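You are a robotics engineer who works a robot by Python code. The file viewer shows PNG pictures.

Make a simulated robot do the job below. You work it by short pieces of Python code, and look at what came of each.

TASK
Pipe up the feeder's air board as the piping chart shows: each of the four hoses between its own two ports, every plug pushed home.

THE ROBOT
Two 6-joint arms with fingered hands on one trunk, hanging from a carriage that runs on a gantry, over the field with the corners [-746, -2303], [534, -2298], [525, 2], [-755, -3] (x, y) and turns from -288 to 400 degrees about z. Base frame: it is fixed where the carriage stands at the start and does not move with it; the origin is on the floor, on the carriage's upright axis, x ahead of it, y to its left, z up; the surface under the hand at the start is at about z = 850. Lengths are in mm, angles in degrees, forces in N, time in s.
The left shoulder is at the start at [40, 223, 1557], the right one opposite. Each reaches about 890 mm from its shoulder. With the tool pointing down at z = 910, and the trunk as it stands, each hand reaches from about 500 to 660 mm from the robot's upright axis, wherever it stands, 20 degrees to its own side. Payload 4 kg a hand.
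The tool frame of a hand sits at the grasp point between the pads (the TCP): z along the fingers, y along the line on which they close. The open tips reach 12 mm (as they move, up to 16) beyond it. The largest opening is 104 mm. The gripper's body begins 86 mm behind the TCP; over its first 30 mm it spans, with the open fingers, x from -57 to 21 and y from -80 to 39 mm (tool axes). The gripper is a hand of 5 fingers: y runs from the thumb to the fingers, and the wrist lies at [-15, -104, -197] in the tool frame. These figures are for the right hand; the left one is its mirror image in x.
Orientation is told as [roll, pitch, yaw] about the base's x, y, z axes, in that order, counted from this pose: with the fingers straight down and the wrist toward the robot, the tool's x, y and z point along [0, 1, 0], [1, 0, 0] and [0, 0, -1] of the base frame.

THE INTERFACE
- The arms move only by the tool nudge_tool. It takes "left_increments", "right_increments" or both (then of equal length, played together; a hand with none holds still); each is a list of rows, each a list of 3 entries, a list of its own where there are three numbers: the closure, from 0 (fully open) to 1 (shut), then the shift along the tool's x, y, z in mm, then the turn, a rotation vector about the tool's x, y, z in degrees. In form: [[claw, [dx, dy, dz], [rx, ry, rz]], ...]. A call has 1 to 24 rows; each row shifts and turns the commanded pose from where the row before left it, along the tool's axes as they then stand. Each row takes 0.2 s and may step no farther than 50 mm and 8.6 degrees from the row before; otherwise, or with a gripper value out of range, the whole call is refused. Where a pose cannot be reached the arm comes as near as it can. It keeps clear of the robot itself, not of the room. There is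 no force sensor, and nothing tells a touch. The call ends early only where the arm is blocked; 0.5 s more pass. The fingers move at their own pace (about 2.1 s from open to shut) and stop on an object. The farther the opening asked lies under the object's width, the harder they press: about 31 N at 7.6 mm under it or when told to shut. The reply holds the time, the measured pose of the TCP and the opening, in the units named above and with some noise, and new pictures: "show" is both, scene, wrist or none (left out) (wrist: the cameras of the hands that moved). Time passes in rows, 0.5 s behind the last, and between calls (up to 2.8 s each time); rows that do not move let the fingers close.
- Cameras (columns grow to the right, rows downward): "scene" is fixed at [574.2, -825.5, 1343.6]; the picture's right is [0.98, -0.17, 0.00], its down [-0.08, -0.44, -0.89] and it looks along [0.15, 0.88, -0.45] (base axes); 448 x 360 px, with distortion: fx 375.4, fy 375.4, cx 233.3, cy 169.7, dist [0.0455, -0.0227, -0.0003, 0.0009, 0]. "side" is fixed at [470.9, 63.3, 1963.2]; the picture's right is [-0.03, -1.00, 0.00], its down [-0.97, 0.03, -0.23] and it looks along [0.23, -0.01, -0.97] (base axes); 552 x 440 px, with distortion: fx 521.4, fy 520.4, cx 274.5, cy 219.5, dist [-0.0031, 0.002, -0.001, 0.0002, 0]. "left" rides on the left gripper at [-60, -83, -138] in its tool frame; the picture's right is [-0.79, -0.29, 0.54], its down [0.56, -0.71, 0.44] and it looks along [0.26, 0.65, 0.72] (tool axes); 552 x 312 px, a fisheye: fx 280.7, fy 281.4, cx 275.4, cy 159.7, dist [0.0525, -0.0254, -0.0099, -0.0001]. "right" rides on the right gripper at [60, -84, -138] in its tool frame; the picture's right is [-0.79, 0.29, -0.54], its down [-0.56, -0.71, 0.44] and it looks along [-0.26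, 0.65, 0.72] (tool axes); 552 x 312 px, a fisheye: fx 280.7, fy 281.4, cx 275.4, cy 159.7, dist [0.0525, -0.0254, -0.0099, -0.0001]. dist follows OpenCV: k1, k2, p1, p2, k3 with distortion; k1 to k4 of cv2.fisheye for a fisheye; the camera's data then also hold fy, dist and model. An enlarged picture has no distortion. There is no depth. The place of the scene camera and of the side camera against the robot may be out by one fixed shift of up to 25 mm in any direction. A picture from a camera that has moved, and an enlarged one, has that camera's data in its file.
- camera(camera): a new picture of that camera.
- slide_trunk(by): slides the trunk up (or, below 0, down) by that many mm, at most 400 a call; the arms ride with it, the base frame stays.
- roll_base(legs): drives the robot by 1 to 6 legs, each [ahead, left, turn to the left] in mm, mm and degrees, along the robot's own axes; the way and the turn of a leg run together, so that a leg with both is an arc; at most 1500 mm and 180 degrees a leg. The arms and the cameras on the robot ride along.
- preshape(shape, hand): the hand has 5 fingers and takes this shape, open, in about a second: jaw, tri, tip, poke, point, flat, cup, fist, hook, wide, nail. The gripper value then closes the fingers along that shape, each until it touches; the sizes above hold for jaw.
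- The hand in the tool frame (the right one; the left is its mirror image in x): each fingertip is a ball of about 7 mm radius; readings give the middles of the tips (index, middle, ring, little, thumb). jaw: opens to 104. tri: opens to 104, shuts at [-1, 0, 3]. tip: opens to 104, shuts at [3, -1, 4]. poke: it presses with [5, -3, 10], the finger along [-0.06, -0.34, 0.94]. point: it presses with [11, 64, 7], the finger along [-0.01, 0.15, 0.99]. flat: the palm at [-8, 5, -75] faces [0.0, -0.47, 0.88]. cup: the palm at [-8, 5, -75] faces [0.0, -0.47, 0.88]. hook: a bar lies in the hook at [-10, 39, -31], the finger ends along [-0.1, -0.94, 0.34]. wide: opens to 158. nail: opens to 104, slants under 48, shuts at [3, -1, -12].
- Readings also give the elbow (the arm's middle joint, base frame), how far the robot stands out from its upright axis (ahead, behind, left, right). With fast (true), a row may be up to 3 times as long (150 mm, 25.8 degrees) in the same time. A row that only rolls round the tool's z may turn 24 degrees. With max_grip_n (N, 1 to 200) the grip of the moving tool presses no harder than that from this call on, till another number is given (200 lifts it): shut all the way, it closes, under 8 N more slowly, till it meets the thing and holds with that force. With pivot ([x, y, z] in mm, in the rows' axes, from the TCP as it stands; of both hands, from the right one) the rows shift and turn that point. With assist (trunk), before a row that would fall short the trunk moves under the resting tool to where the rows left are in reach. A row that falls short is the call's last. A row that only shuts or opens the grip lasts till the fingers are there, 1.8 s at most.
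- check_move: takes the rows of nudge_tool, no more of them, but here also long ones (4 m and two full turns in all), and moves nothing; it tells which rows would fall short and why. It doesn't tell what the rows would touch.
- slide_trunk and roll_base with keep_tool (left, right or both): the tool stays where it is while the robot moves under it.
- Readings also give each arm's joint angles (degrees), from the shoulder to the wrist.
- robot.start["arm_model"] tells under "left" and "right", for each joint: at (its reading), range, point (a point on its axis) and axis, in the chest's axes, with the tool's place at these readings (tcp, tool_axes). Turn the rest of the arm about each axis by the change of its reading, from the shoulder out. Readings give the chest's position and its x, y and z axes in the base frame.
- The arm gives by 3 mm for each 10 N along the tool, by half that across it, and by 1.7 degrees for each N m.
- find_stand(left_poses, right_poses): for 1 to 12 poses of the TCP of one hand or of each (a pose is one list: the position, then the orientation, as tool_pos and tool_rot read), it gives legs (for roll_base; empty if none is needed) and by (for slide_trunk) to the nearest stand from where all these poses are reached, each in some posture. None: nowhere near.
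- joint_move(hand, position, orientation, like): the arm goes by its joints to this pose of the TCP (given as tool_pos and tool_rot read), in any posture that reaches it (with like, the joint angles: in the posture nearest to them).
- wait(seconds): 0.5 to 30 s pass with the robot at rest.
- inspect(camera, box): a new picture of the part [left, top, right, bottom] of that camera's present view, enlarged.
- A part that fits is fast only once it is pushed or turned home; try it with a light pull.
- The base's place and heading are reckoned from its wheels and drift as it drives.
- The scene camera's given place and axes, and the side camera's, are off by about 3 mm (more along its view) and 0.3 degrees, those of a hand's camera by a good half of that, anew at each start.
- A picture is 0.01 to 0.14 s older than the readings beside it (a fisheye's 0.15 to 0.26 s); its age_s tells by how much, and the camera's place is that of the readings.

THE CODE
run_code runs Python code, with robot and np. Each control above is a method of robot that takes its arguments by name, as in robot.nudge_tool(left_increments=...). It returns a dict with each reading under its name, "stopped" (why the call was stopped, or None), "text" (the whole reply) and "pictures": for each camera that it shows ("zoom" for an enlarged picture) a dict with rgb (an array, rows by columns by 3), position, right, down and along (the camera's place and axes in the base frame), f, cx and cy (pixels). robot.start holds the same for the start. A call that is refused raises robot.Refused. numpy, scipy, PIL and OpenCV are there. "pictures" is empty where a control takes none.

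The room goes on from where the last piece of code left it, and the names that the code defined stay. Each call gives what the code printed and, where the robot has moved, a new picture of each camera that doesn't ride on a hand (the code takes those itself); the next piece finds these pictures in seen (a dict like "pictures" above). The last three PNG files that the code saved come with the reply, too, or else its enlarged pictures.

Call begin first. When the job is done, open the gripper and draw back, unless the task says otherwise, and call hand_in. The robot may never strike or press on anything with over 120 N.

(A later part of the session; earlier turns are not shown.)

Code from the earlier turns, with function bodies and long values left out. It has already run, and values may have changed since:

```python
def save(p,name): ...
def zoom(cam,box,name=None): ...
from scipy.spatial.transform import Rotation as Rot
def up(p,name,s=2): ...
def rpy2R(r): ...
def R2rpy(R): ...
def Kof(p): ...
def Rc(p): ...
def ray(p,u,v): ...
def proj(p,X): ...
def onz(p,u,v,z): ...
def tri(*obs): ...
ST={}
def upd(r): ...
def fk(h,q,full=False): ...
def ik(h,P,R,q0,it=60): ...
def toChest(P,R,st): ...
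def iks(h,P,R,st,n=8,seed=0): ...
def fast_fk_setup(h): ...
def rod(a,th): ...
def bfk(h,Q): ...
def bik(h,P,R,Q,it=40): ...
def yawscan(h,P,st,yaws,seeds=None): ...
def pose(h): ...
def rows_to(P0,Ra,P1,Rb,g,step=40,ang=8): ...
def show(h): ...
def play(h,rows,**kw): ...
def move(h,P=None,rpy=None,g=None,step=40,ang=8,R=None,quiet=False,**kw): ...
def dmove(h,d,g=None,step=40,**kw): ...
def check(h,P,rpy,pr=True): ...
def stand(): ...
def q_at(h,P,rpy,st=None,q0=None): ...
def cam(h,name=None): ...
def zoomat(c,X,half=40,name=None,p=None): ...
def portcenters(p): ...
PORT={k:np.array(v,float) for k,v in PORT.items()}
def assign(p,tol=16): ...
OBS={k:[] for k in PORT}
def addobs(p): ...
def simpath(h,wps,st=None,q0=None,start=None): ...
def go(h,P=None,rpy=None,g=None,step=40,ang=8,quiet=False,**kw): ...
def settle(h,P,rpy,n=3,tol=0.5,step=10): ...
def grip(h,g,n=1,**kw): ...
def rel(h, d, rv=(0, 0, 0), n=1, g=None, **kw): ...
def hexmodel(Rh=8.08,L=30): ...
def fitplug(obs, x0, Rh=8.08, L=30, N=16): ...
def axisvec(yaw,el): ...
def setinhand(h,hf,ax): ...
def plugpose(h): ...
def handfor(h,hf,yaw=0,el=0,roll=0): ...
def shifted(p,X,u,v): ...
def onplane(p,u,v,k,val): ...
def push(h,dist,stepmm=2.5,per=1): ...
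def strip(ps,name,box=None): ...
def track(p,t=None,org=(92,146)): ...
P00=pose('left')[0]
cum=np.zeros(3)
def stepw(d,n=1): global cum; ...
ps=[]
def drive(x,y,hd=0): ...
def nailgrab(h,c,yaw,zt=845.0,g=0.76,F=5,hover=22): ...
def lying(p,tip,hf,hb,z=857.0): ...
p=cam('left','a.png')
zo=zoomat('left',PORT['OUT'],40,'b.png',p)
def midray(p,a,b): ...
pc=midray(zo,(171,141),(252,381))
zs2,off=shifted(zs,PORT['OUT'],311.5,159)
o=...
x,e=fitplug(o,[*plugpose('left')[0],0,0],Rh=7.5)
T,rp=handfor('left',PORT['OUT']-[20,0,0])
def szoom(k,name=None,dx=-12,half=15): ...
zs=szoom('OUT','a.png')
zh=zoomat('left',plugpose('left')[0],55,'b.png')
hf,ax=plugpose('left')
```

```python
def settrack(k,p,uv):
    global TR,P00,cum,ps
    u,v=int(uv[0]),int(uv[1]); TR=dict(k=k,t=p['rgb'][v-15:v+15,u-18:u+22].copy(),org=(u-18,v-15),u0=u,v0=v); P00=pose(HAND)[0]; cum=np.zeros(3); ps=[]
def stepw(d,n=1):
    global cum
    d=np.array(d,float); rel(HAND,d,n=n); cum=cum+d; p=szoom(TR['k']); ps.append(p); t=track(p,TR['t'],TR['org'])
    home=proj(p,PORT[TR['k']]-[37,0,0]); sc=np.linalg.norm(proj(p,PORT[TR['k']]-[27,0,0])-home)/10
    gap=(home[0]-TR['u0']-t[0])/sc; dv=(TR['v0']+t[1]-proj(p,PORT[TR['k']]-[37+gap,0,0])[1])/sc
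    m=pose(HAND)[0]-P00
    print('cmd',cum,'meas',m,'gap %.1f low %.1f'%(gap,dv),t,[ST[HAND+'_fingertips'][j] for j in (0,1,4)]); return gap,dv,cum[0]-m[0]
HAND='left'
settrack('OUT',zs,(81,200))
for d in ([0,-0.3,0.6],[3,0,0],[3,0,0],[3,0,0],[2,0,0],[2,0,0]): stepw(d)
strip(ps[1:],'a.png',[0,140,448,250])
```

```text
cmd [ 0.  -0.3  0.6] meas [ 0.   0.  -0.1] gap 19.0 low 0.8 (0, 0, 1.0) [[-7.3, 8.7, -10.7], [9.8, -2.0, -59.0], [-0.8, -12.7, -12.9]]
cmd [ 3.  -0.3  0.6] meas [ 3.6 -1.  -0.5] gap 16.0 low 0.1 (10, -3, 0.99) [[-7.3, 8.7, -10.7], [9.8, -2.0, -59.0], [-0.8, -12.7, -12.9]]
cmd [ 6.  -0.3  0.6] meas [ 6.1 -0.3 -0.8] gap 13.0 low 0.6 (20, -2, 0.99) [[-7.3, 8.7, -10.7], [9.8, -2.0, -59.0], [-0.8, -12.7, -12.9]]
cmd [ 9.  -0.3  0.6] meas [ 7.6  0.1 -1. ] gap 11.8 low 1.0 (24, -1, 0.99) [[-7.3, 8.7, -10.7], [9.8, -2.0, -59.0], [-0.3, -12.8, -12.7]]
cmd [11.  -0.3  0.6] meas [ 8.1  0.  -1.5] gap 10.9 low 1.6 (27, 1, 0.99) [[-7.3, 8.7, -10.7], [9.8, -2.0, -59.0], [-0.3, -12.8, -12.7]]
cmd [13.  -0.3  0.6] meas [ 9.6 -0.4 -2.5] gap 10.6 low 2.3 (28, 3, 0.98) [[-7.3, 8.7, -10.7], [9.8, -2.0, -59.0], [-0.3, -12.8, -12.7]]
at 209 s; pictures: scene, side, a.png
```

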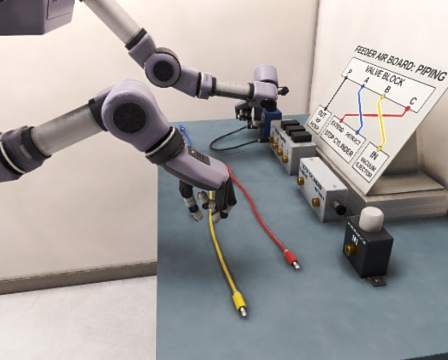

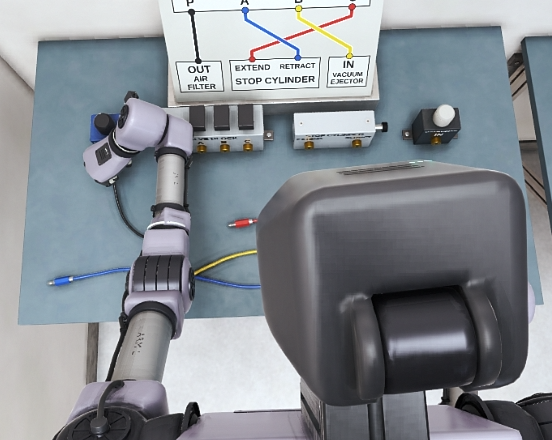

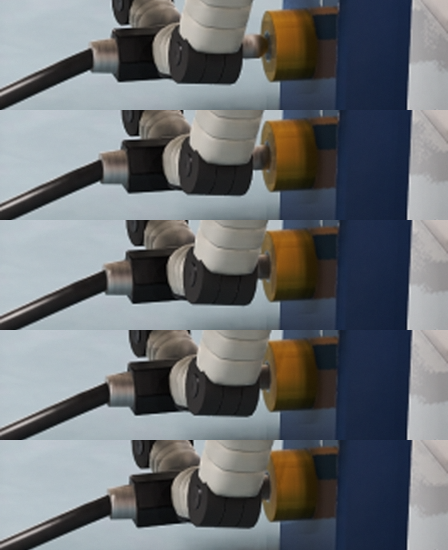

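```python
ps=[]
for d in ([0,0,2.5],[0,-1.5,0.5],[1,1.5,0],[0,1.5,0],[0,-1.5,0]): g_,dv,lag=stepw(d)
strip(ps,'a.png',[0,140,448,250])
```

```text
cmd [13.  -0.3  3.1] meas [ 8.4 -0.8  0. ] gap 10.1 low -0.1 (30, -5, 0.99) [[-7.3, 8.7, -10.7], [9.8, -2.0, -59.0], [-0.3, -12.8, -12.7]]
cmd [13.  -1.8  3.6] meas [11.3 -2.4  0.9] gap 8.6 low -0.9 (35, -8, 0.99) [[-7.3, 8.7, -10.7], [9.8, -2.0, -59.0], [-0.3, -12.8, -12.7]]
cmd [14.  -0.3  3.6] meas [11.7 -0.9  0.7] gap 7.7 low -0.8 (38, -8, 0.99) [[-7.3, 8.7, -10.7], [9.8, -2.0, -59.0], [-0.3, -12.8, -12.7]]
cmd [14.   1.2  3.6] meas [11.8 -0.3  1. ] gap 7.4 low -2.3 (39, -13, 0.98) [[-6.4, 8.0, -10.5], [9.8, -2.0, -59.0], [-0.3, -12.8, -12.7]]
cmd [14.  -0.3  3.6] meas [11.7 -1.3  1.6] gap 7.1 low -2.3 (40, -13, 0.99) [[-6.4, 8.0, -10.5], [9.8, -2.0, -59.0], [-0.3, -12.8, -12.7]]
at 212 s; pictures: scene, side, a.png
```

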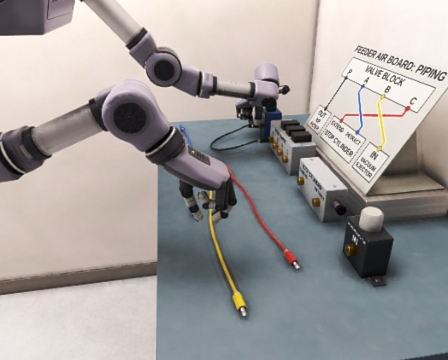

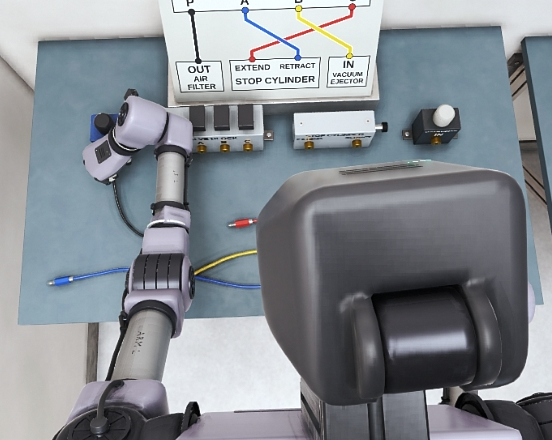

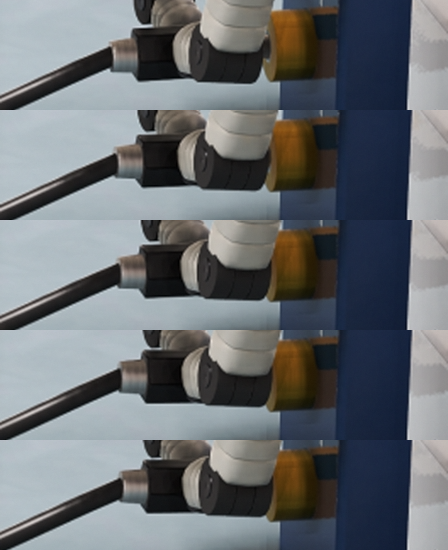

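```python
stepw([0,0,-1.8]); stepw([-1.5,0,-0.5])
grip('left',0.76,2); zs=szoom('OUT'); print(track(zs,TR['t'],TR['org']))
rel('left',[0,0,42],n=4)
upd(robot.preshape(shape='tri',hand='left')); grip('left',0.72,2)
go('left',PORT['OUT']+[-68,3,32],[0,0,90],step=15); upd(robot.wait(seconds=0.5))
zh=zoomat('left',PORT['OUT']-[14,0,0],45,'b.png'); zs=szoom('OUT','c.png')
```

```text
cmd [14.  -0.3  1.8] meas [13.2 -1.6  0.5] gap 7.1 low -0.5 (40, -7, 0.99) [[-6.4, 8.0, -10.5], [9.8, -2.0, -59.0], [-0.3, -12.8, -12.7]]
cmd [12.5 -0.3  1.3] meas [13.3 -1.7  0. ] gap 7.1 low 0.4 (40, -4, 0.98) [[-6.4, 8.0, -10.5], [9.8, -2.0, -59.0], [-0.3, -12.8, -12.7]]
left opening 26.4 [[-8.4, 19.0, -12.2], [10.5, -4.1, -47.6], [26.1, -6.2, -55.9], [41.8, -10.1, -61.7], [0.6, -21.1, -13.2]]
(40, 4, 0.98)
left opening 26.7 [[-6.8, 20.8, 4.5], [10.0, 20.4, 4.3], [27.0, -7.4, -55.1], [41.8, -10.1, -61.7], [-0.3, -21.4, 2.5]]
left t 220.3 [803.1, 385.2, 918.1] [0.2, 0.3, 89.9] open 28.2 q [17.7, 2.1, 0.0, 77.5, -34.8, -94.0, 86.4] chest [309.0, -6.1, 1399.0] [306.7, -4.3, -0.1]
at 221 s; pictures: scene, side, b.png, c.png
```

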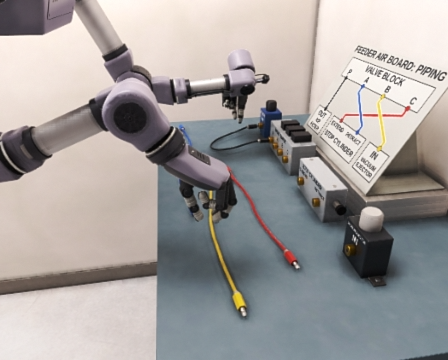

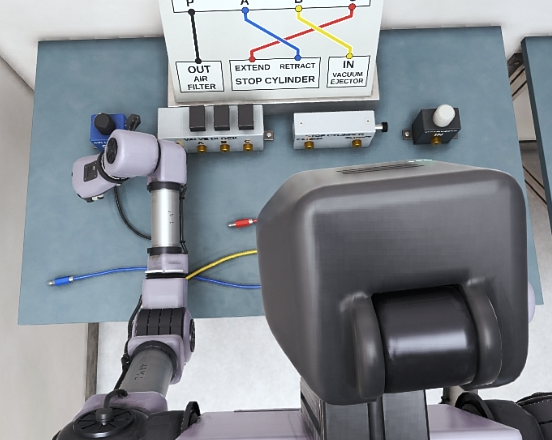

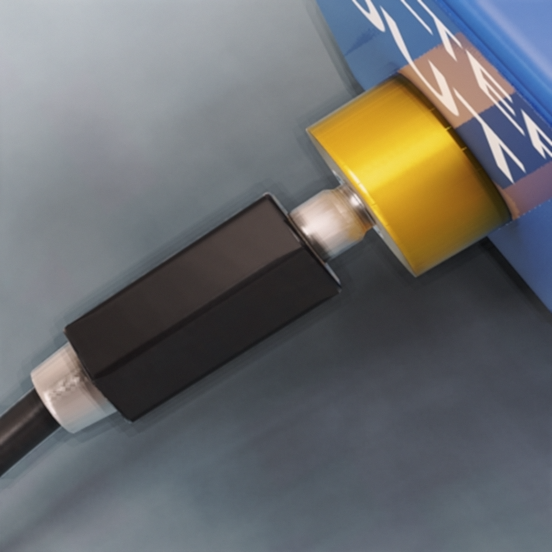

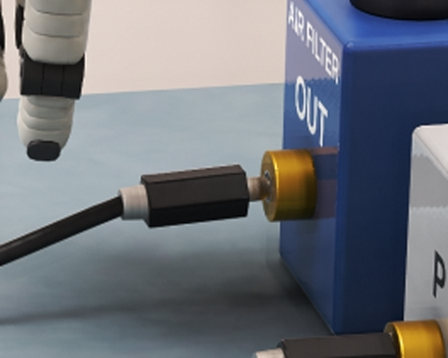

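```python
pc=midray(zh,(306,130),(416,277)); print('port',tri((zh,*pc),(zs,268.6,185.7)))
o=[(zh,'f',268,193),(zh,'f',303,244),(zh,'f',341,290),(zh,'b',65,329),(zh,'b',93,380),(zh,'b',132,421),(zs,'fe',121,204),(zs,'fc',247,190)]
x,e=fitplug(o,[*(PORT['OUT']-[7,0,0]),0,4],Rh=7.5); print(x,e)
def trigrab(h,x,back=19,roll=0,hover=28):
    s=1 if h=='left' else -1
    c=x[:3]-axisvec(x[3],x[4])*back; R=Rot.from_euler('x',roll,degrees=True).as_matrix()@rpy2R([0,0,90*s]); T=c-R@[0,-2.6,2.5]; rp=R2rpy(R)
    go(h,T-R[:,2]*hover,rp,step=15,quiet=True); move(h,T-R[:,2]*6,rp,step=8,quiet=True); P,_=pose(h); rel(h,T-P,n=2); show(h); print('aim',T)
    grip(h,1.0,2,max_grip_n=10); grip(h,1.0,2,max_grip_n=200)
trigrab('left',x,roll=-20)
zh=zoomat('left',PORT['OUT']-[20,0,0],55,'b.png'); zs=szoom('OUT','c.png')
```

```text
port (array([873.59, 383.53, 885.09]), array([0.19, 0.19]))
[866.4  383.16 884.76  -0.14   4.55  -3.62] 0.42816754325552314
left t 223.7 [848.0, 385.5, 883.3] [-0.2, 20.0, 90.0] open 28.2 q [26.6, 8.9, 0.0, 64.6, -9.1, -90.2, 86.1] chest [308.9, -6.1, 1399.0] [306.7, -4.3, -0.1]
aim [847.46 386.5  884.72]
left opening 8.4 [[-5.8, 9.2, 4.2], [10.6, 9.7, 4.0], [25.9, -7.5, -56.1], [41.7, -9.7, -63.1], [0.0, -15.7, 3.6]]
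left opening 6.3 [[-5.8, 9.2, 2.3], [9.6, 9.0, 3.3], [27.4, -6.0, -64.1], [41.4, -9.6, -69.3], [1.4, -13.0, 3.1]]
at 226 s; pictures: scene, side, b.png, c.png
```

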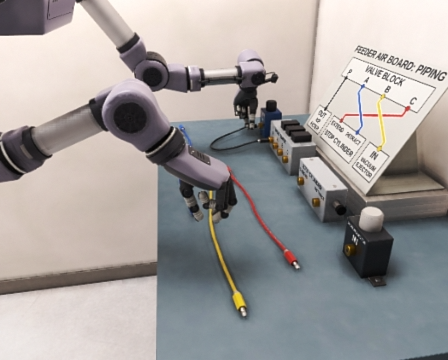

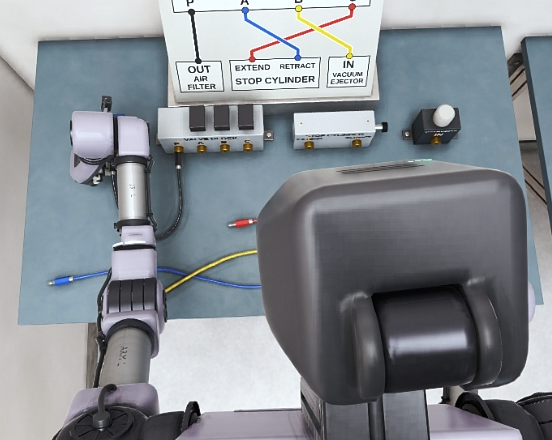

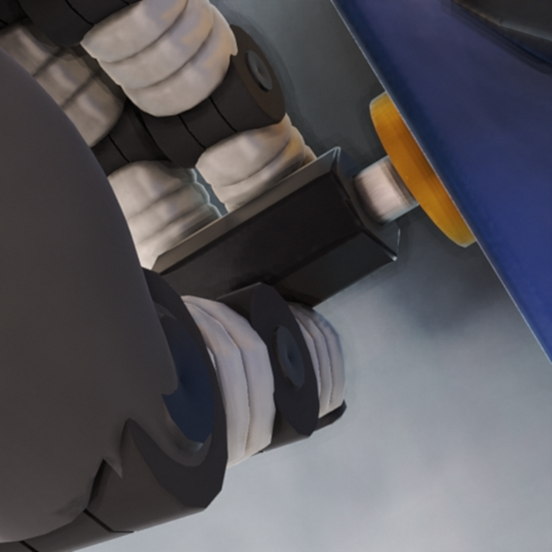

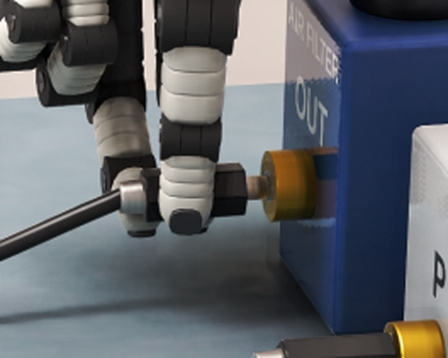

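```python
def drivehome(n=16,lagmax=8.5,rad=1.8,cy=-1.0,cz=2.5):
    # lateral command circles about a centre (cy,cz) that grows with the lag; x is topped up to keep the lag
    lag=cum[0]-(pose(HAND)[0]-P00)[0]; done=0; gap=9
    for i in range(n):
        dx=float(np.clip(lagmax-lag,0,2.5)); f=min(1,(lag+dx)/lagmax); a=np.radians(72*i)
        tgt=np.array([cy*f+rad*f*np.cos(a),cz*f+rad*f*np.sin(a)])
        gap,dv,lag=stepw([dx,tgt[0]-cum[1],tgt[1]-cum[2]])
        if gap<0.6: done+=1
        if done>=3: break
    return gap
settrack('OUT',zs,(121,198))
drivehome(cz=3.3)
strip(ps[-4:],'a.png',[0,140,448,250])
```

```text
cmd [2.5  0.24 0.97] meas [0.5 0.2 1. ] gap 7.1 low 0.7 (0, -1, 0.98) [[-5.8, 9.2, 2.3], [9.6, 9.0, 3.3], [1.4, -13.0, 3.1]]
cmd [ 5.   -0.23  2.65] meas [0.6 0.8 1.1] gap 6.8 low 0.1 (1, -3, 0.95) [[-5.8, 9.2, 2.3], [9.6, 9.0, 3.3], [2.4, -12.9, 3.8]]
cmd [ 7.5  -1.99  3.54] meas [ 1.8 -1.4  1.1] gap 5.0 low 0.2 (7, -3, 0.98) [[-5.1, 8.8, 4.4], [9.6, 9.0, 3.3], [0.2, -13.2, 2.8]]
cmd [10.   -2.37  2.16] meas [ 3.9 -1.2  1.2] gap 4.4 low 1.7 (9, 2, 0.98) [[-5.1, 8.8, 4.4], [9.6, 9.0, 3.3], [0.2, -13.2, 2.8]]
cmd [12.4  -0.44  1.59] meas [ 4.1 -0.4 -0.7] gap 4.1 low 2.1 (10, 3, 0.93) [[-6.0, 8.0, 2.9], [9.6, 9.0, 3.3], [1.1, -13.3, 3.0]]
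cmd [12.6  0.8  3.3] meas [ 4.3 -0.1 -0.7] gap 4.1 low 1.8 (10, 2, 0.9) [[-6.0, 8.0, 2.9], [9.6, 9.0, 3.3], [1.8, -14.3, 3.3]]
cmd [12.8  -0.44  5.01] meas [ 3.7 -0.8  1.7] gap 3.8 low 0.3 (11, -3, 0.92) [[-6.0, 8.0, 2.9], [9.6, 9.0, 3.3], [1.5, -13.6, 3.1]]
cmd [12.8  -2.46  4.36] meas [ 3.6 -1.8  1.2] gap 3.2 low 0.9 (13, -1, 0.98) [[-5.9, 9.3, 2.5], [9.6, 9.0, 3.3], [-0.1, -12.0, 3.5]]
cmd [12.8  -2.46  2.24] meas [ 4.6 -1.8 -0.6] gap 2.9 low 1.8 (14, 2, 0.98) [[-5.9, 9.3, 2.5], [9.6, 9.0, 3.3], [-0.1, -12.0, 3.5]]
cmd [13.1  -0.44  1.59] meas [ 4.2 -1.3 -0.8] gap 2.9 low 1.8 (14, 2, 0.94) [[-6.2, 7.9, 2.9], [9.6, 9.0, 3.3], [-0.1, -12.0, 3.5]]
cmd [13.1  0.8  3.3] meas [ 6.2 -1.5  0.4] gap 1.1 low 0.5 (20, -3, 0.93) [[-6.2, 7.9, 2.9], [9.6, 9.0, 3.3], [-0.1, -12.0, 3.5]]
cmd [14.7  -0.44  5.01] meas [ 7.8 -0.8  1.1] gap -0.9 low -0.6 (27, -7, 0.91) [[-6.2, 7.9, 2.9], [9.6, 9.0, 3.3], [-0.1, -12.0, 3.5]]
cmd [16.3  -2.46  4.36] meas [ 8.9 -2.   0.4] gap -0.9 low 0.3 (27, -4, 0.95) [[-6.1, 9.3, 3.0], [9.6, 9.0, 3.3], [-0.7, -12.2, 1.6]]
cmd [17.4  -2.46  2.24] meas [ 9.5 -2.5  0. ] gap -0.9 low 0.6 (27, -3, 0.91) [[-5.9, 8.6, 3.4], [9.6, 9.0, 3.3], [0.9, -12.7, 1.6]]
at 233 s; pictures: scene, side, a.png
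```

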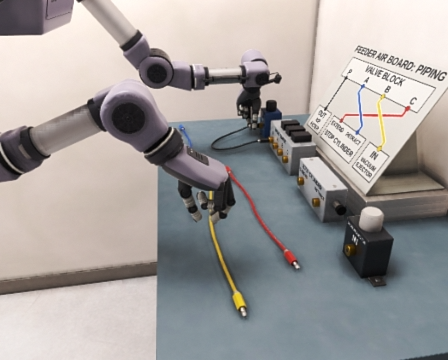

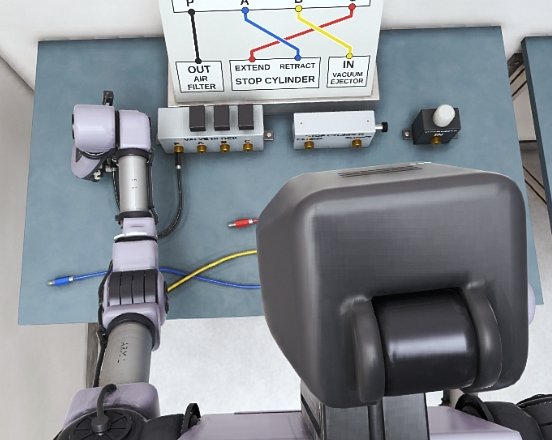

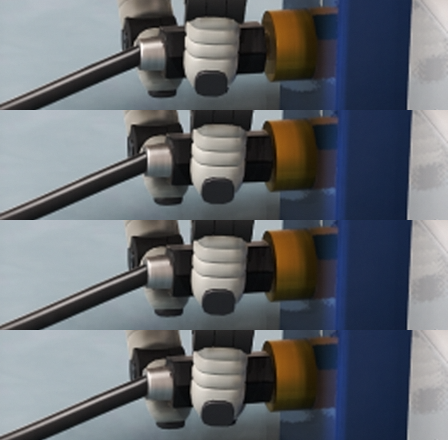

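```python
def pulltest(pull=4.5):
    m=pose(HAND)[0]-P00
    stepw([m[0]-1-cum[0],m[1]-cum[1],m[2]+0.5-cum[2]],n=2)
    m=pose(HAND)[0]-P00
    g1=stepw([m[0]-pull-cum[0],0,-1],n=2); 
    m=pose(HAND)[0]-P00
    stepw([m[0]-cum[0],0,1])
    return g1
def letgo(h,k,g=0.72,up_=32):
    grip(h,g,2); P,R=pose(h); rel(h,-R[:,2]*up_,n=3); rel(h,[-45,0,0],n=3); show(h)
    zoomat(h,PORT[k]-[14,0,0],45,'b.png'); z=szoom(k,'c.png'); print(track(z,TR['t'],TR['org']))
pulltest(); letgo('left','OUT')
```

```text
cmd [ 8.5 -2.5  0.5] meas [ 9.6 -2.3  0.8] gap -0.9 low 0.6 (27, -3, 0.93) [[-6.1, 9.2, 2.9], [9.6, 9.0, 3.3], [-0.4, -11.4, 1.8]]
cmd [ 5.1 -2.5 -0.5] meas [ 8.2 -3.1  0.6] gap -0.9 low 0.3 (27, -4, 0.92) [[-6.1, 9.2, 2.9], [9.6, 9.0, 3.3], [-1.2, -12.9, 1.3]]
cmd [ 8.2 -2.5  0.5] meas [ 8.5 -3.   0.2] gap -0.9 low 0.3 (27, -4, 0.91) [[-6.1, 9.2, 2.9], [9.6, 9.0, 3.3], [-1.2, -12.9, 1.3]]
left opening 29.2 [[-6.7, 21.6, 4.4], [9.8, 22.1, 3.3], [26.2, -7.0, -56.5], [41.9, -8.6, -61.7], [-0.3, -22.6, 2.2]]
left t 238.8 [811.5, 393.1, 914.4] [-0.1, 19.8, 89.8] open 29.2 q [19.8, 11.6, 0.0, 80.1, -6.3, -99.0, 85.2] chest [308.1, -4.3, 1398.8] [306.1, -5.5, -0.5]
(27, -5, 0.73)
at 239 s; pictures: scene, side, b.png, c.png
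```

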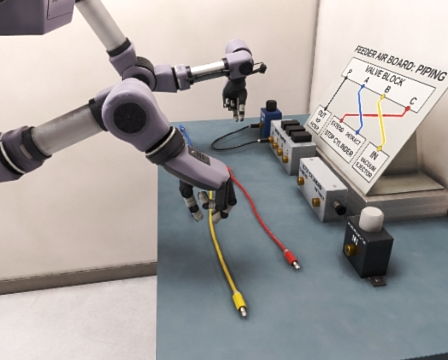

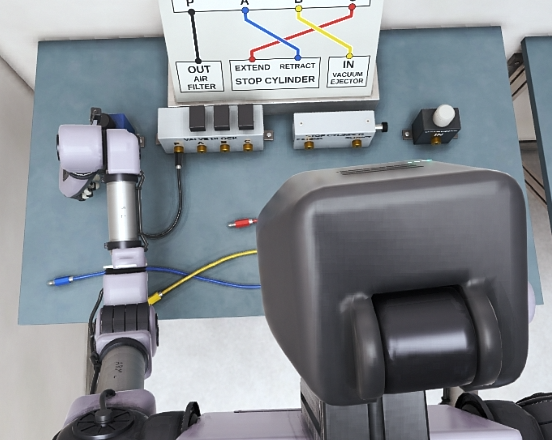

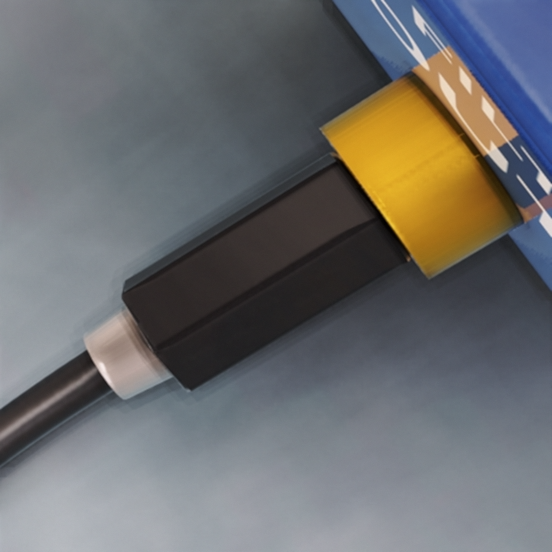

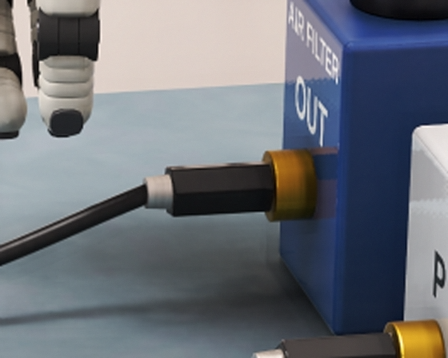

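```python
go('left',[740,330,970],[0,0,30],step=30)
for st in [(250,-170,0,1400),(200,-170,0,1400),(200,-170,0,1350),(170,-120,0,1380)]:
    print(st,[q_at('left',P,[0,0,y],st) for P,y in [([718,120,845],15),([790,50,845],-75),([562,305,845],50),([562,305,930],40),([730,135,845],-75)]])
```

```text
left t 240.8 [738.8, 331.8, 972.1] [0.0, 0.1, 30.0] open 29.2 q [-4.4, 3.9, 0.0, 118.0, -14.6, -81.6, 29.6] chest [308.1, -4.3, 1398.8] [306.1, -5.5, -0.5]
(250, -170, 0, 1400) [([-3, -1, 94, -12, -56, 18], True, 89), ([27, 6, 63, 42, -83, -80], True, 78), ([-27, 26, 104, -12, -58, 71], True, 90), ([-38, 46, 120, -1, -62, 76], True, 48), ([16, 18, 76, 53, -86, -80], True, 88)]
(200, -170, 0, 1400) [([6, -1, 84, -12, -54, 19], True, 88), ([41, 5, 39, 41, -75, -87], True, 35), ([-17, 23, 98, -11, -60, 65], True, 93), ([-24, 37, 115, 1, -67, 63], True, 67), ([28, 15, 59, 50, -84, -85], True, 66)]
(200, -170, 0, 1350) [([6, -1, 94, -11, -64, 16], True, 96), ([37, 5, 56, 41, -85, -79], True, 65), ([-19, 28, 108, -7, -69, 66], True, 87), ([-28, 49, 123, 7, -72, 72], True, 39), ([25, 17, 72, 52, -90, -78], True, 82)]
(170, -120, 0, 1380) [([11, -8, 81, -19, -56, 20], True, 87), ([51, 0, 25, 38, -70, -87], True, 13), ([-12, 14, 101, -17, -67, 59], True, 95), ([-14, 23, 117, -5, -77, 51], True, 76), ([32, 9, 59, 45, -84, -82], True, 67)]
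at 241 s; pictures: scene, side
```

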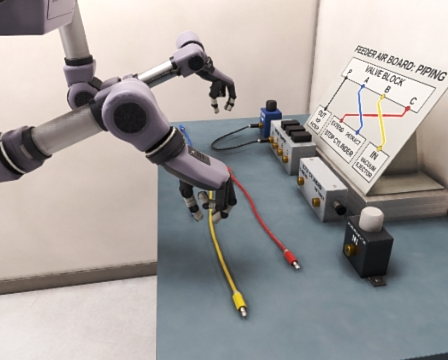

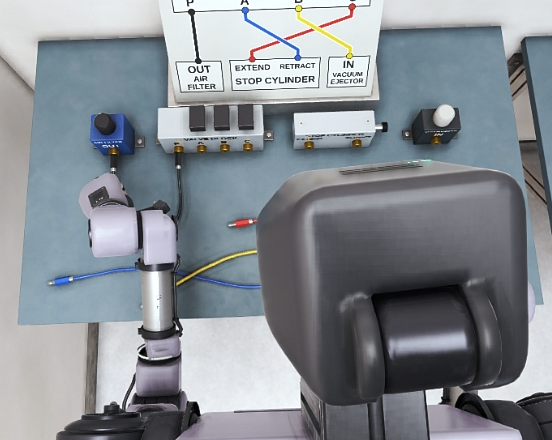

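```python
drive(240,-155)
upd(robot.preshape(shape='nail',hand='left')); grip('left',0.76,2)
go('left',[712,165,900],[0,0,22],step=25); upd(robot.wait(seconds=0.5))
p=cam('left','a.png'); zk1=zoomat('left',[715,122,857],55,'b.png',p)
```

```text
left t 243.5 [675.8, 180.1, 970.8] [-0.1, 0.2, 30.2] open 29.2 q [-4.3, 4.0, 0.0, 117.9, -14.5, -81.7, 29.8] chest [242.7, -156.6, 1399.6] [245.1, -153.0, -0.8]
right t 243.5 [556.2, -433.5, 970.4] [-0.1, 0.0, -0.5] open 14.4 q [-27.0, 1.6, 0.0, 139.1, 0.5, -75.0, 1.3] chest [242.7, -156.6, 1399.6] [245.1, -153.0, -0.8]
left opening 24.5 [[-7.9, 19.8, -11.5], [9.3, -3.9, -46.9], [26.9, -7.4, -54.7], [42.5, -9.7, -61.7], [-1.4, -20.5, -13.3]]
left t 248.8 [712.8, 163.5, 899.5] [0.0, 0.0, 22.0] open 24.6 q [-2.0, 2.4, 0.0, 102.6, -12.2, -66.4, 24.4] chest [242.7, -156.4, 1399.6] [245.1, -152.9, -0.8]
at 249 s; pictures: scene, side, a.png, b.png
```

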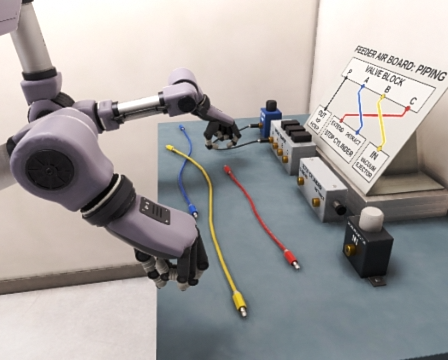

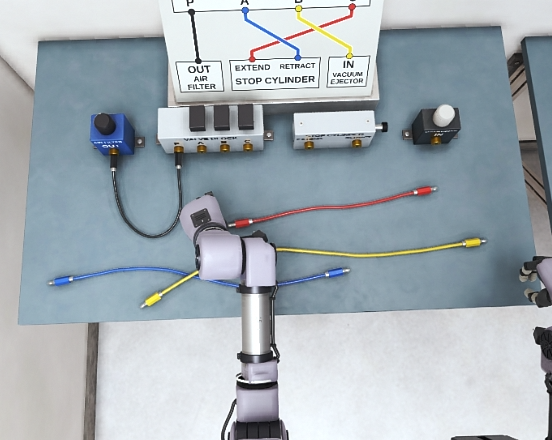

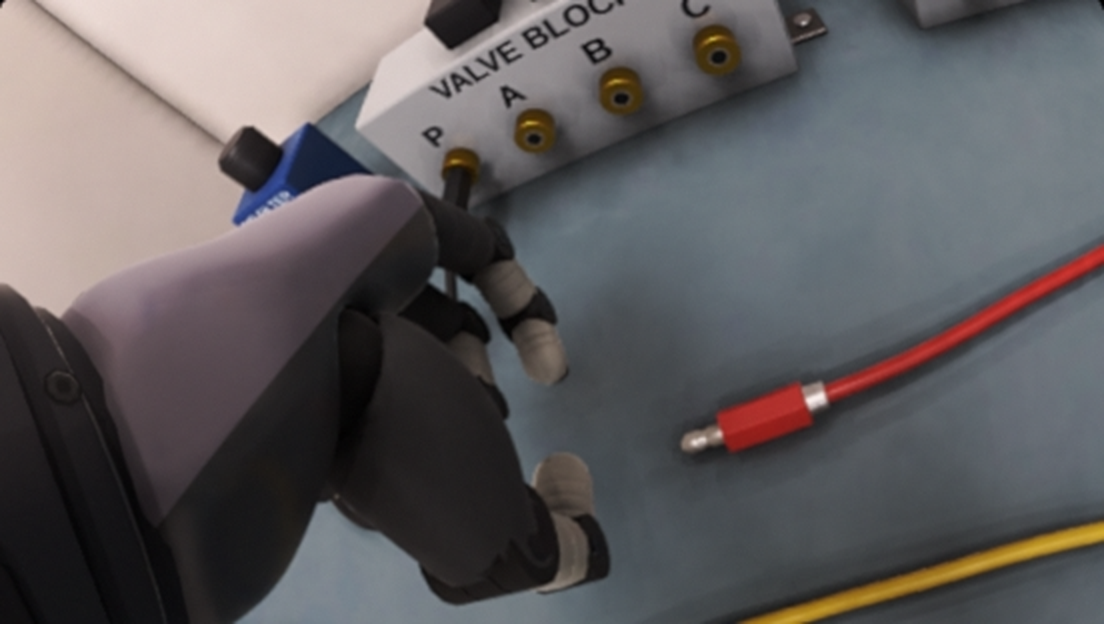

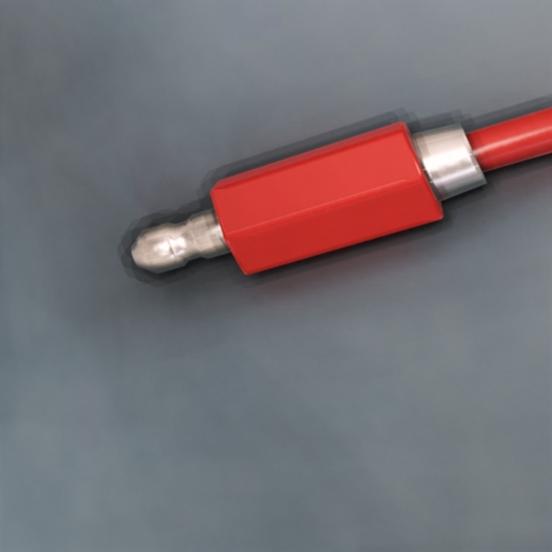

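```python
hf,ax,yw=lying(zk1,(133,255),(229,228),(423,170))
T=nailgrab('left',hf-13*ax,yw-90+14,g=0.76)
grip('left',1.0,3,max_grip_n=5); rel('left',[0,0,3]); grip('left',1.0,1,max_grip_n=10)
rel('left',[0,0,22],n=3); show('left'); print(ST['left_fingertips'])
zoomat('left',hf+[0,0,25],55,'a.png')
go('left',[760,85,868],[0,0,-30],step=10,ang=5)
zoomat('scene',[760,85,870],30,'b.png');
```

```text
tip [717.76 140.61 857.  ] hf [719.76 124.49 857.  ] hb [723.91  95.01 857.  ] yaw 97.7
left t 252.0 [724.1, 115.4, 845.6] [0.0, -0.1, 21.9] open 24.6 q [-0.5, -5.5, 0.0, 90.2, -21.4, -55.7, 27.2] chest [242.7, -156.3, 1399.7] [245.1, -152.9, -0.8]
left opening 14.2 [[-7.5, 11.5, -13.7], [9.9, -3.5, -49.2], [26.4, -6.8, -58.3], [41.7, -9.8, -63.3], [-1.4, -16.3, -14.2]]
left opening 9.7 [[-7.5, 8.9, -12.8], [10.4, -3.1, -57.9], [26.5, -3.9, -65.7], [42.9, -6.3, -69.7], [1.4, -15.2, -12.8]]
left t 255.6 [722.8, 114.0, 867.9] [-0.1, 0.0, 21.9] open 9.0 q [-0.6, -6.0, 0.0, 94.9, -20.8, -60.0, 25.1] chest [242.7, -156.6, 1399.6] [245.1, -152.9, -0.8]
[[-7.5, 8.9, -12.8], [9.7, -2.9, -59.2], [26.4, -4.1, -66.7], [42.9, -6.3, -69.7], [1.0, -14.1, -12.7]]
left t 258.3 [760.8, 85.7, 867.6] [-0.1, 0.2, -30.2] open 9.9 q [8.4, 4.1, 0.0, 91.0, 22.9, -67.6, -32.0] chest [242.8, -156.6, 1399.6] [245.1, -153.0, -0.8]
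at 258 s; pictures: scene, side, a.png, b.png
```

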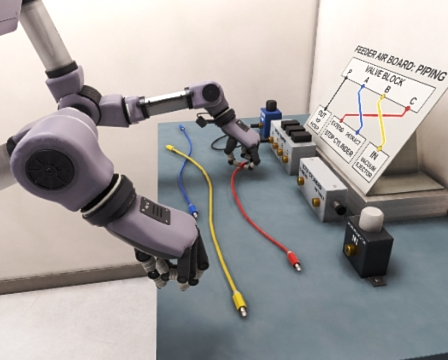

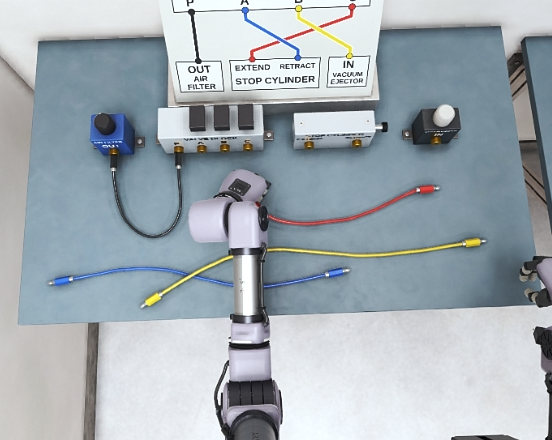

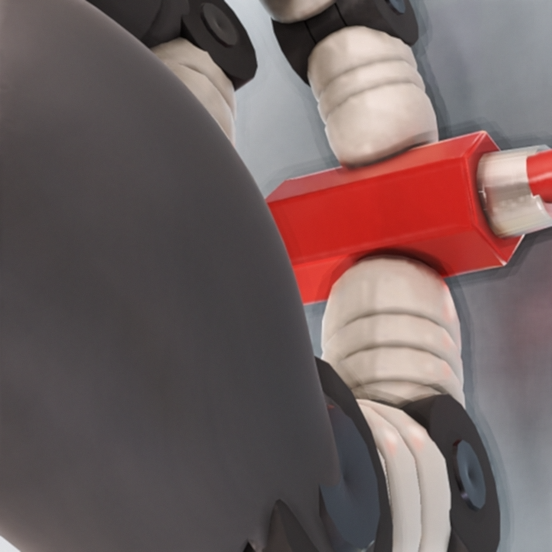

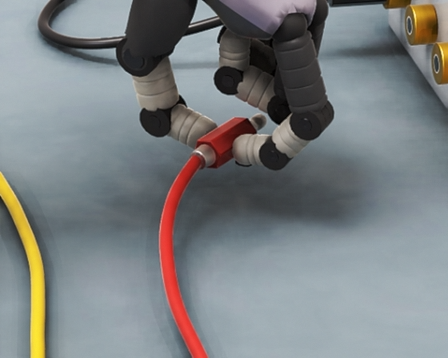

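```python
go('left',[775,55,866],[0,0,-65],step=10,ang=5)
go('left',[800,50,862],[0,0,-88],step=10,ang=5)
zoomat('scene',[790,30,870],35,'a.png')
P,_=pose('left'); rel('left',[0,0,846-P[2]],n=3); grip('left',0.76,2); rel('left',[0,0,45],n=4)
go('left',[700,200,950],[0,0,0],step=30)
zoom('side',[200,130,360,258],'b.png');
```

```text
left t 260.1 [775.0, 54.6, 865.9] [0.2, -0.1, -64.8] open 9.3 q [19.9, 5.0, 0.0, 77.5, 38.5, -81.7, -65.9] chest [242.8, -156.6, 1399.6] [245.1, -153.0, -0.8]
left t 261.5 [800.0, 50.0, 862.6] [-0.2, 0.3, -88.0] open 9.3 q [35.1, 4.1, 0.0, 53.4, 40.1, -89.0, -90.9] chest [242.7, -156.6, 1399.6] [245.1, -152.9, -0.8]
left opening 26.3 [[-8.4, 18.9, -12.0], [9.7, -3.7, -48.1], [26.2, -6.8, -56.2], [42.0, -9.1, -63.5], [-0.1, -20.3, -13.2]]
left t 268.0 [700.9, 200.5, 949.1] [-0.1, -0.4, -0.2] open 26.3 q [-5.3, 21.0, 0.0, 113.9, 16.3, -69.9, 9.0] chest [242.7, -156.6, 1399.6] [245.1, -152.9, -0.8]
at 268 s; pictures: scene, side, a.png, b.png
```

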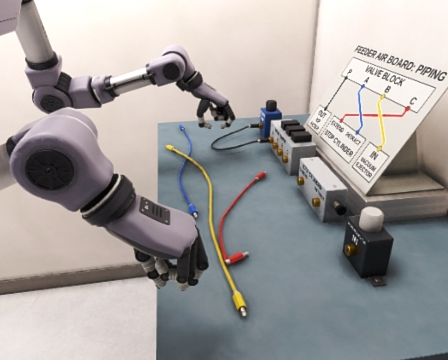

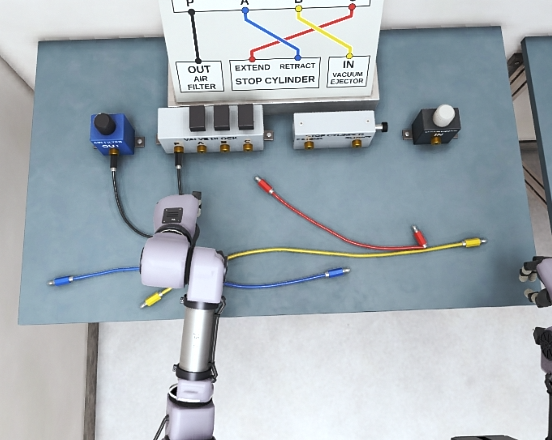

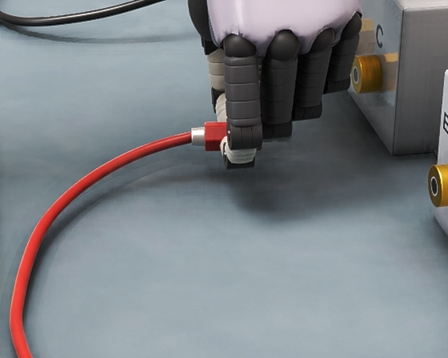

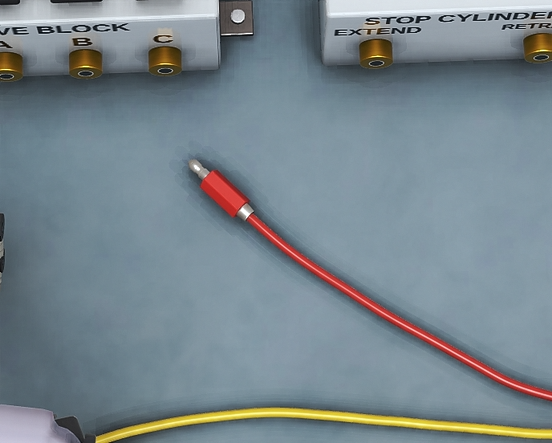

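```python
st=(230,-25,0,1400); print([q_at('left',P,[0,0,y],st) for P,y in [([605,497,845],25),([620,470,920],10),([720,330,930],-40),([790,185,860],-88)]])
drive(230,-30)
go('left',[600,530,905],[0,0,28],step=30); upd(robot.wait(seconds=0.5))
p=cam('left','a.png'); zk1=zoomat('left',[605,497,857],55,'b.png',p)
```

```text
[([-20, 37, 94, 12, -42, 41], True, 76), ([-25, 50, 108, 25, -44, 35], True, 65), ([6, 28, 99, 50, -74, -36], True, 91), ([37, 4, 50, 40, -88, -93], True, 53)]
left t 270.5 [685.1, 323.8, 948.4] [0.1, -0.3, -0.3] open 26.3 q [-5.2, 21.0, 0.0, 113.8, 16.3, -70.0, 8.8] chest [228.1, -30.4, 1399.3] [231.7, -32.6, -0.3]
right t 270.5 [541.8, -307.6, 970.3] [-0.1, 0.0, -0.5] open 14.4 q [-27.0, 1.6, 0.0, 139.1, 0.5, -75.0, 1.3] chest [228.1, -30.4, 1399.3] [231.7, -32.6, -0.3]
left t 273.1 [599.8, 531.5, 906.1] [0.0, 0.2, 28.0] open 26.2 q [-28.0, 53.3, 0.0, 100.4, 16.9, -42.6, 56.6] chest [228.1, -30.5, 1399.3] [231.7, -32.6, -0.3]
at 274 s; pictures: scene, side, a.png, b.png
```

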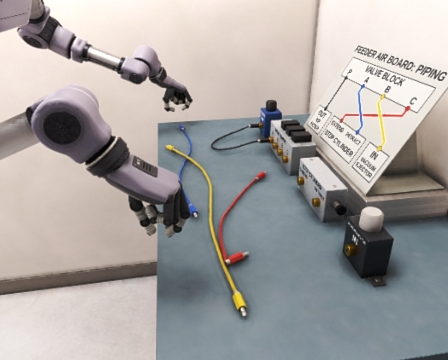

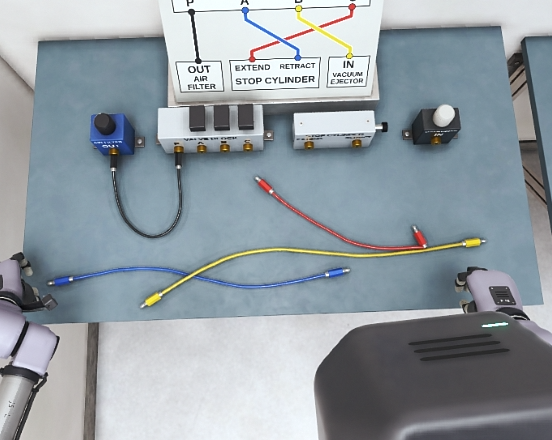

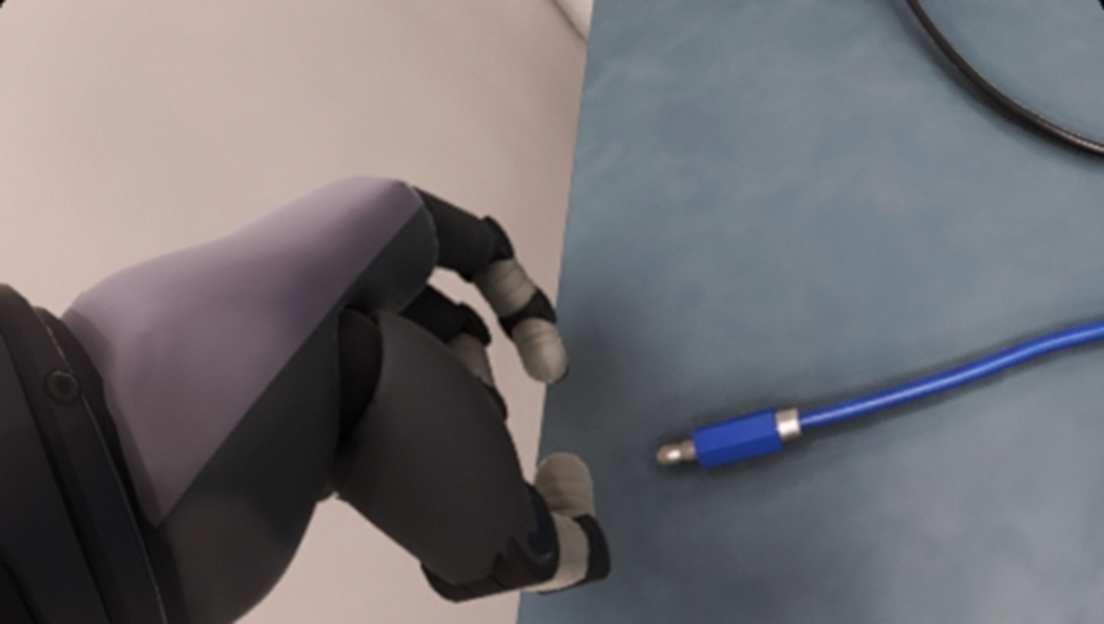

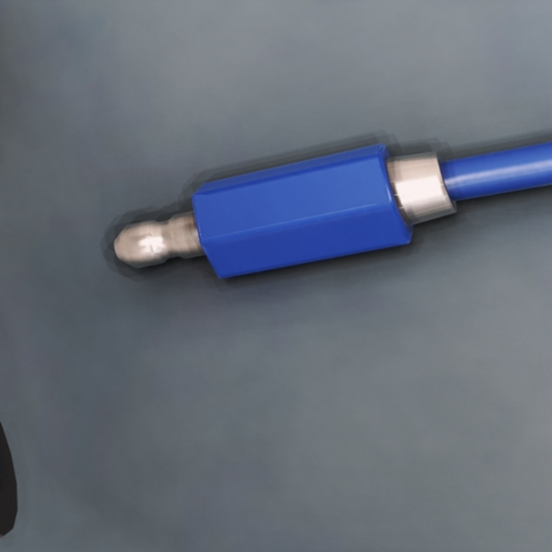

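```python
hf,ax,yw=lying(zk1,(114,248),(208,233),(397,194))
def pickup(h,c,yaw,lift=22,F=10):
    nailgrab(h,c,yaw,g=0.76)
    grip(h,1.0,3,max_grip_n=5); rel(h,[0,0,3]); grip(h,1.0,1,max_grip_n=F)
    rel(h,[0,0,lift],n=max(1,int(lift/7))); show(h); print(ST[h+'_fingertips'])
pickup('left',hf-13*ax,yw-90+14)
zoomat('left',hf+[0,0,25],55,'a.png')
go('left',[665,470,905],[0,0,-10],step=10,ang=5)
zoomat('scene',[665,450,900],30,'b.png');
```

```text
tip [606.14 520.41 857.  ] hf [608.17 504.14 857.  ] hb [613.16 474.85 857.  ] yaw 98.8
left t 276.2 [609.9, 496.4, 844.9] [0.3, -0.5, 22.4] open 26.2 q [-19.1, 37.9, 0.0, 92.3, 14.5, -40.2, 37.4] chest [228.1, -30.4, 1399.4] [231.7, -32.7, -0.3]
left opening 13.4 [[-7.5, 11.2, -12.7], [9.7, -3.7, -48.1], [26.0, -7.0, -57.3], [42.6, -8.7, -62.4], [0.4, -16.3, -14.3]]
left opening 11.0 [[-7.1, 8.9, -13.5], [10.0, -2.7, -57.2], [27.5, -5.1, -65.3], [43.1, -6.8, -70.4], [-0.7, -15.5, -12.9]]
left t 279.9 [609.3, 496.9, 868.0] [0.1, -0.4, 22.5] open 9.9 q [-21.6, 41.5, 0.0, 96.9, 15.2, -42.4, 41.2] chest [228.1, -30.4, 1399.3] [231.7, -32.7, -0.3]
[[-7.1, 8.9, -13.5], [10.0, -2.7, -57.2], [27.5, -5.1, -65.3], [43.1, -6.8, -70.4], [0.8, -13.7, -13.8]]
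left t 282.6 [665.6, 468.9, 904.5] [-0.1, 0.2, -10.1] open 8.9 q [-10.7, 47.2, 0.0, 95.9, 51.2, -46.8, -7.4] chest [228.1, -30.4, 1399.3] [231.7, -32.6, -0.3]
at 283 s; pictures: scene, side, a.png, b.png
```

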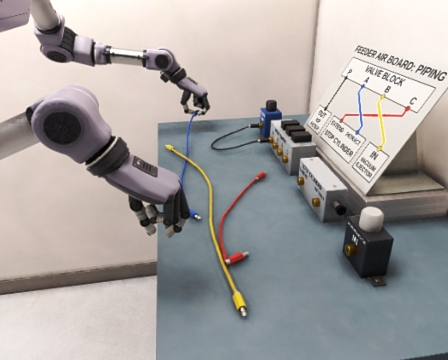

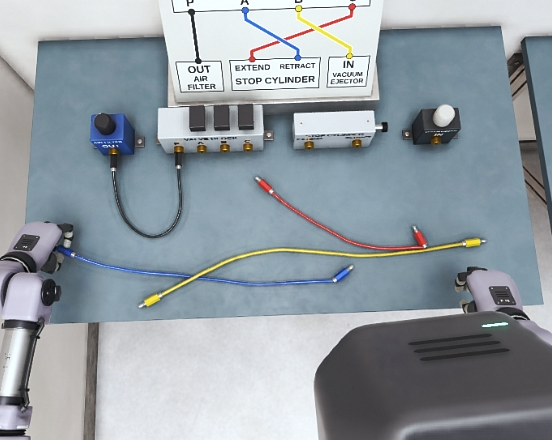

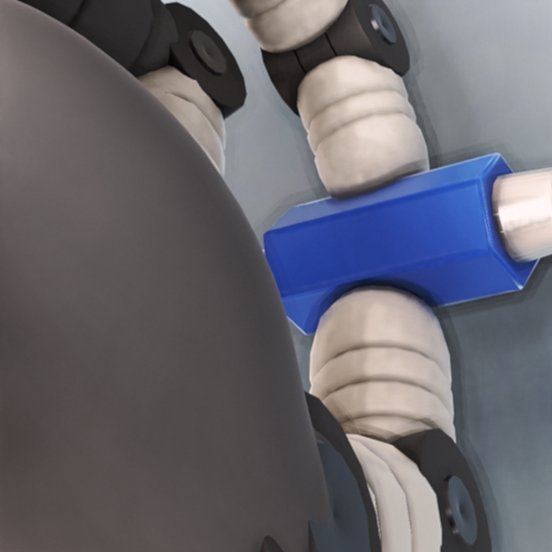

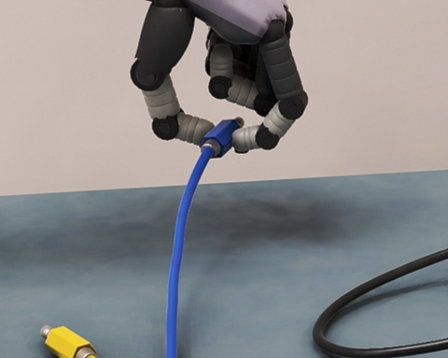

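```python
go('left',[735,390,915],[0,0,-20],step=10,ang=5)
p=cam('side'); save(p,'a.png')
go('left',[770,290,915],[0,0,-38],step=10,ang=5)
```

```text
left t 285.7 [734.7, 390.1, 914.9] [-0.2, 0.2, -19.9] open 8.8 q [5.7, 31.6, 0.0, 92.3, 44.1, -62.9, -20.5] chest [228.0, -30.5, 1399.3] [231.7, -32.6, -0.3]
left t 288.8 [769.4, 292.2, 915.3] [0.3, -0.1, -37.9] open 8.7 q [15.1, 18.2, 0.0, 88.5, 40.7, -74.0, -38.8] chest [228.1, -30.4, 1399.3] [231.7, -32.6, -0.3]
at 289 s; pictures: scene, side, a.png
```

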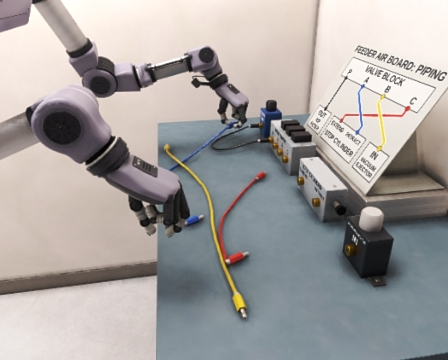

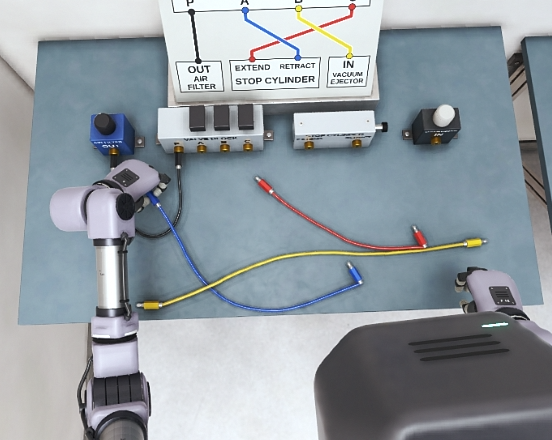

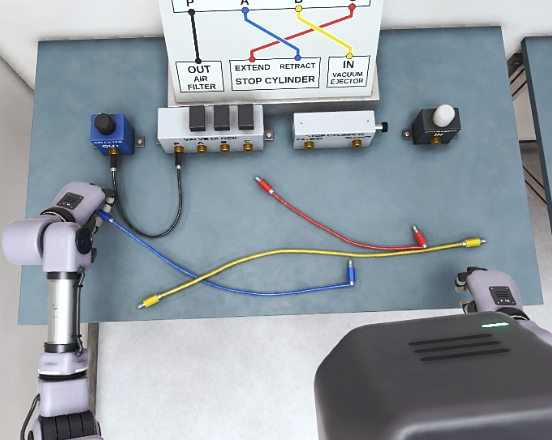

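```python
go('left',[812,270,915],[0,0,-38],step=10,ang=5)
go('left',[808,178,905],[0,0,-42],step=10,ang=5)
```

```text
left t 290.3 [812.5, 269.5, 915.5] [0.2, -0.1, -37.9] open 8.2 q [23.0, 13.1, 0.0, 78.6, 36.2, -73.3, -41.4] chest [228.0, -30.4, 1399.3] [231.7, -32.6, -0.3]
left t 292.8 [806.9, 176.9, 905.1] [0.0, -0.1, -42.0] open 8.2 q [22.0, 1.7, 0.0, 80.4, 26.4, -74.5, -42.7] chest [228.0, -30.4, 1399.3] [231.7, -32.6, -0.3]
at 293 s; pictures: scene, side
```

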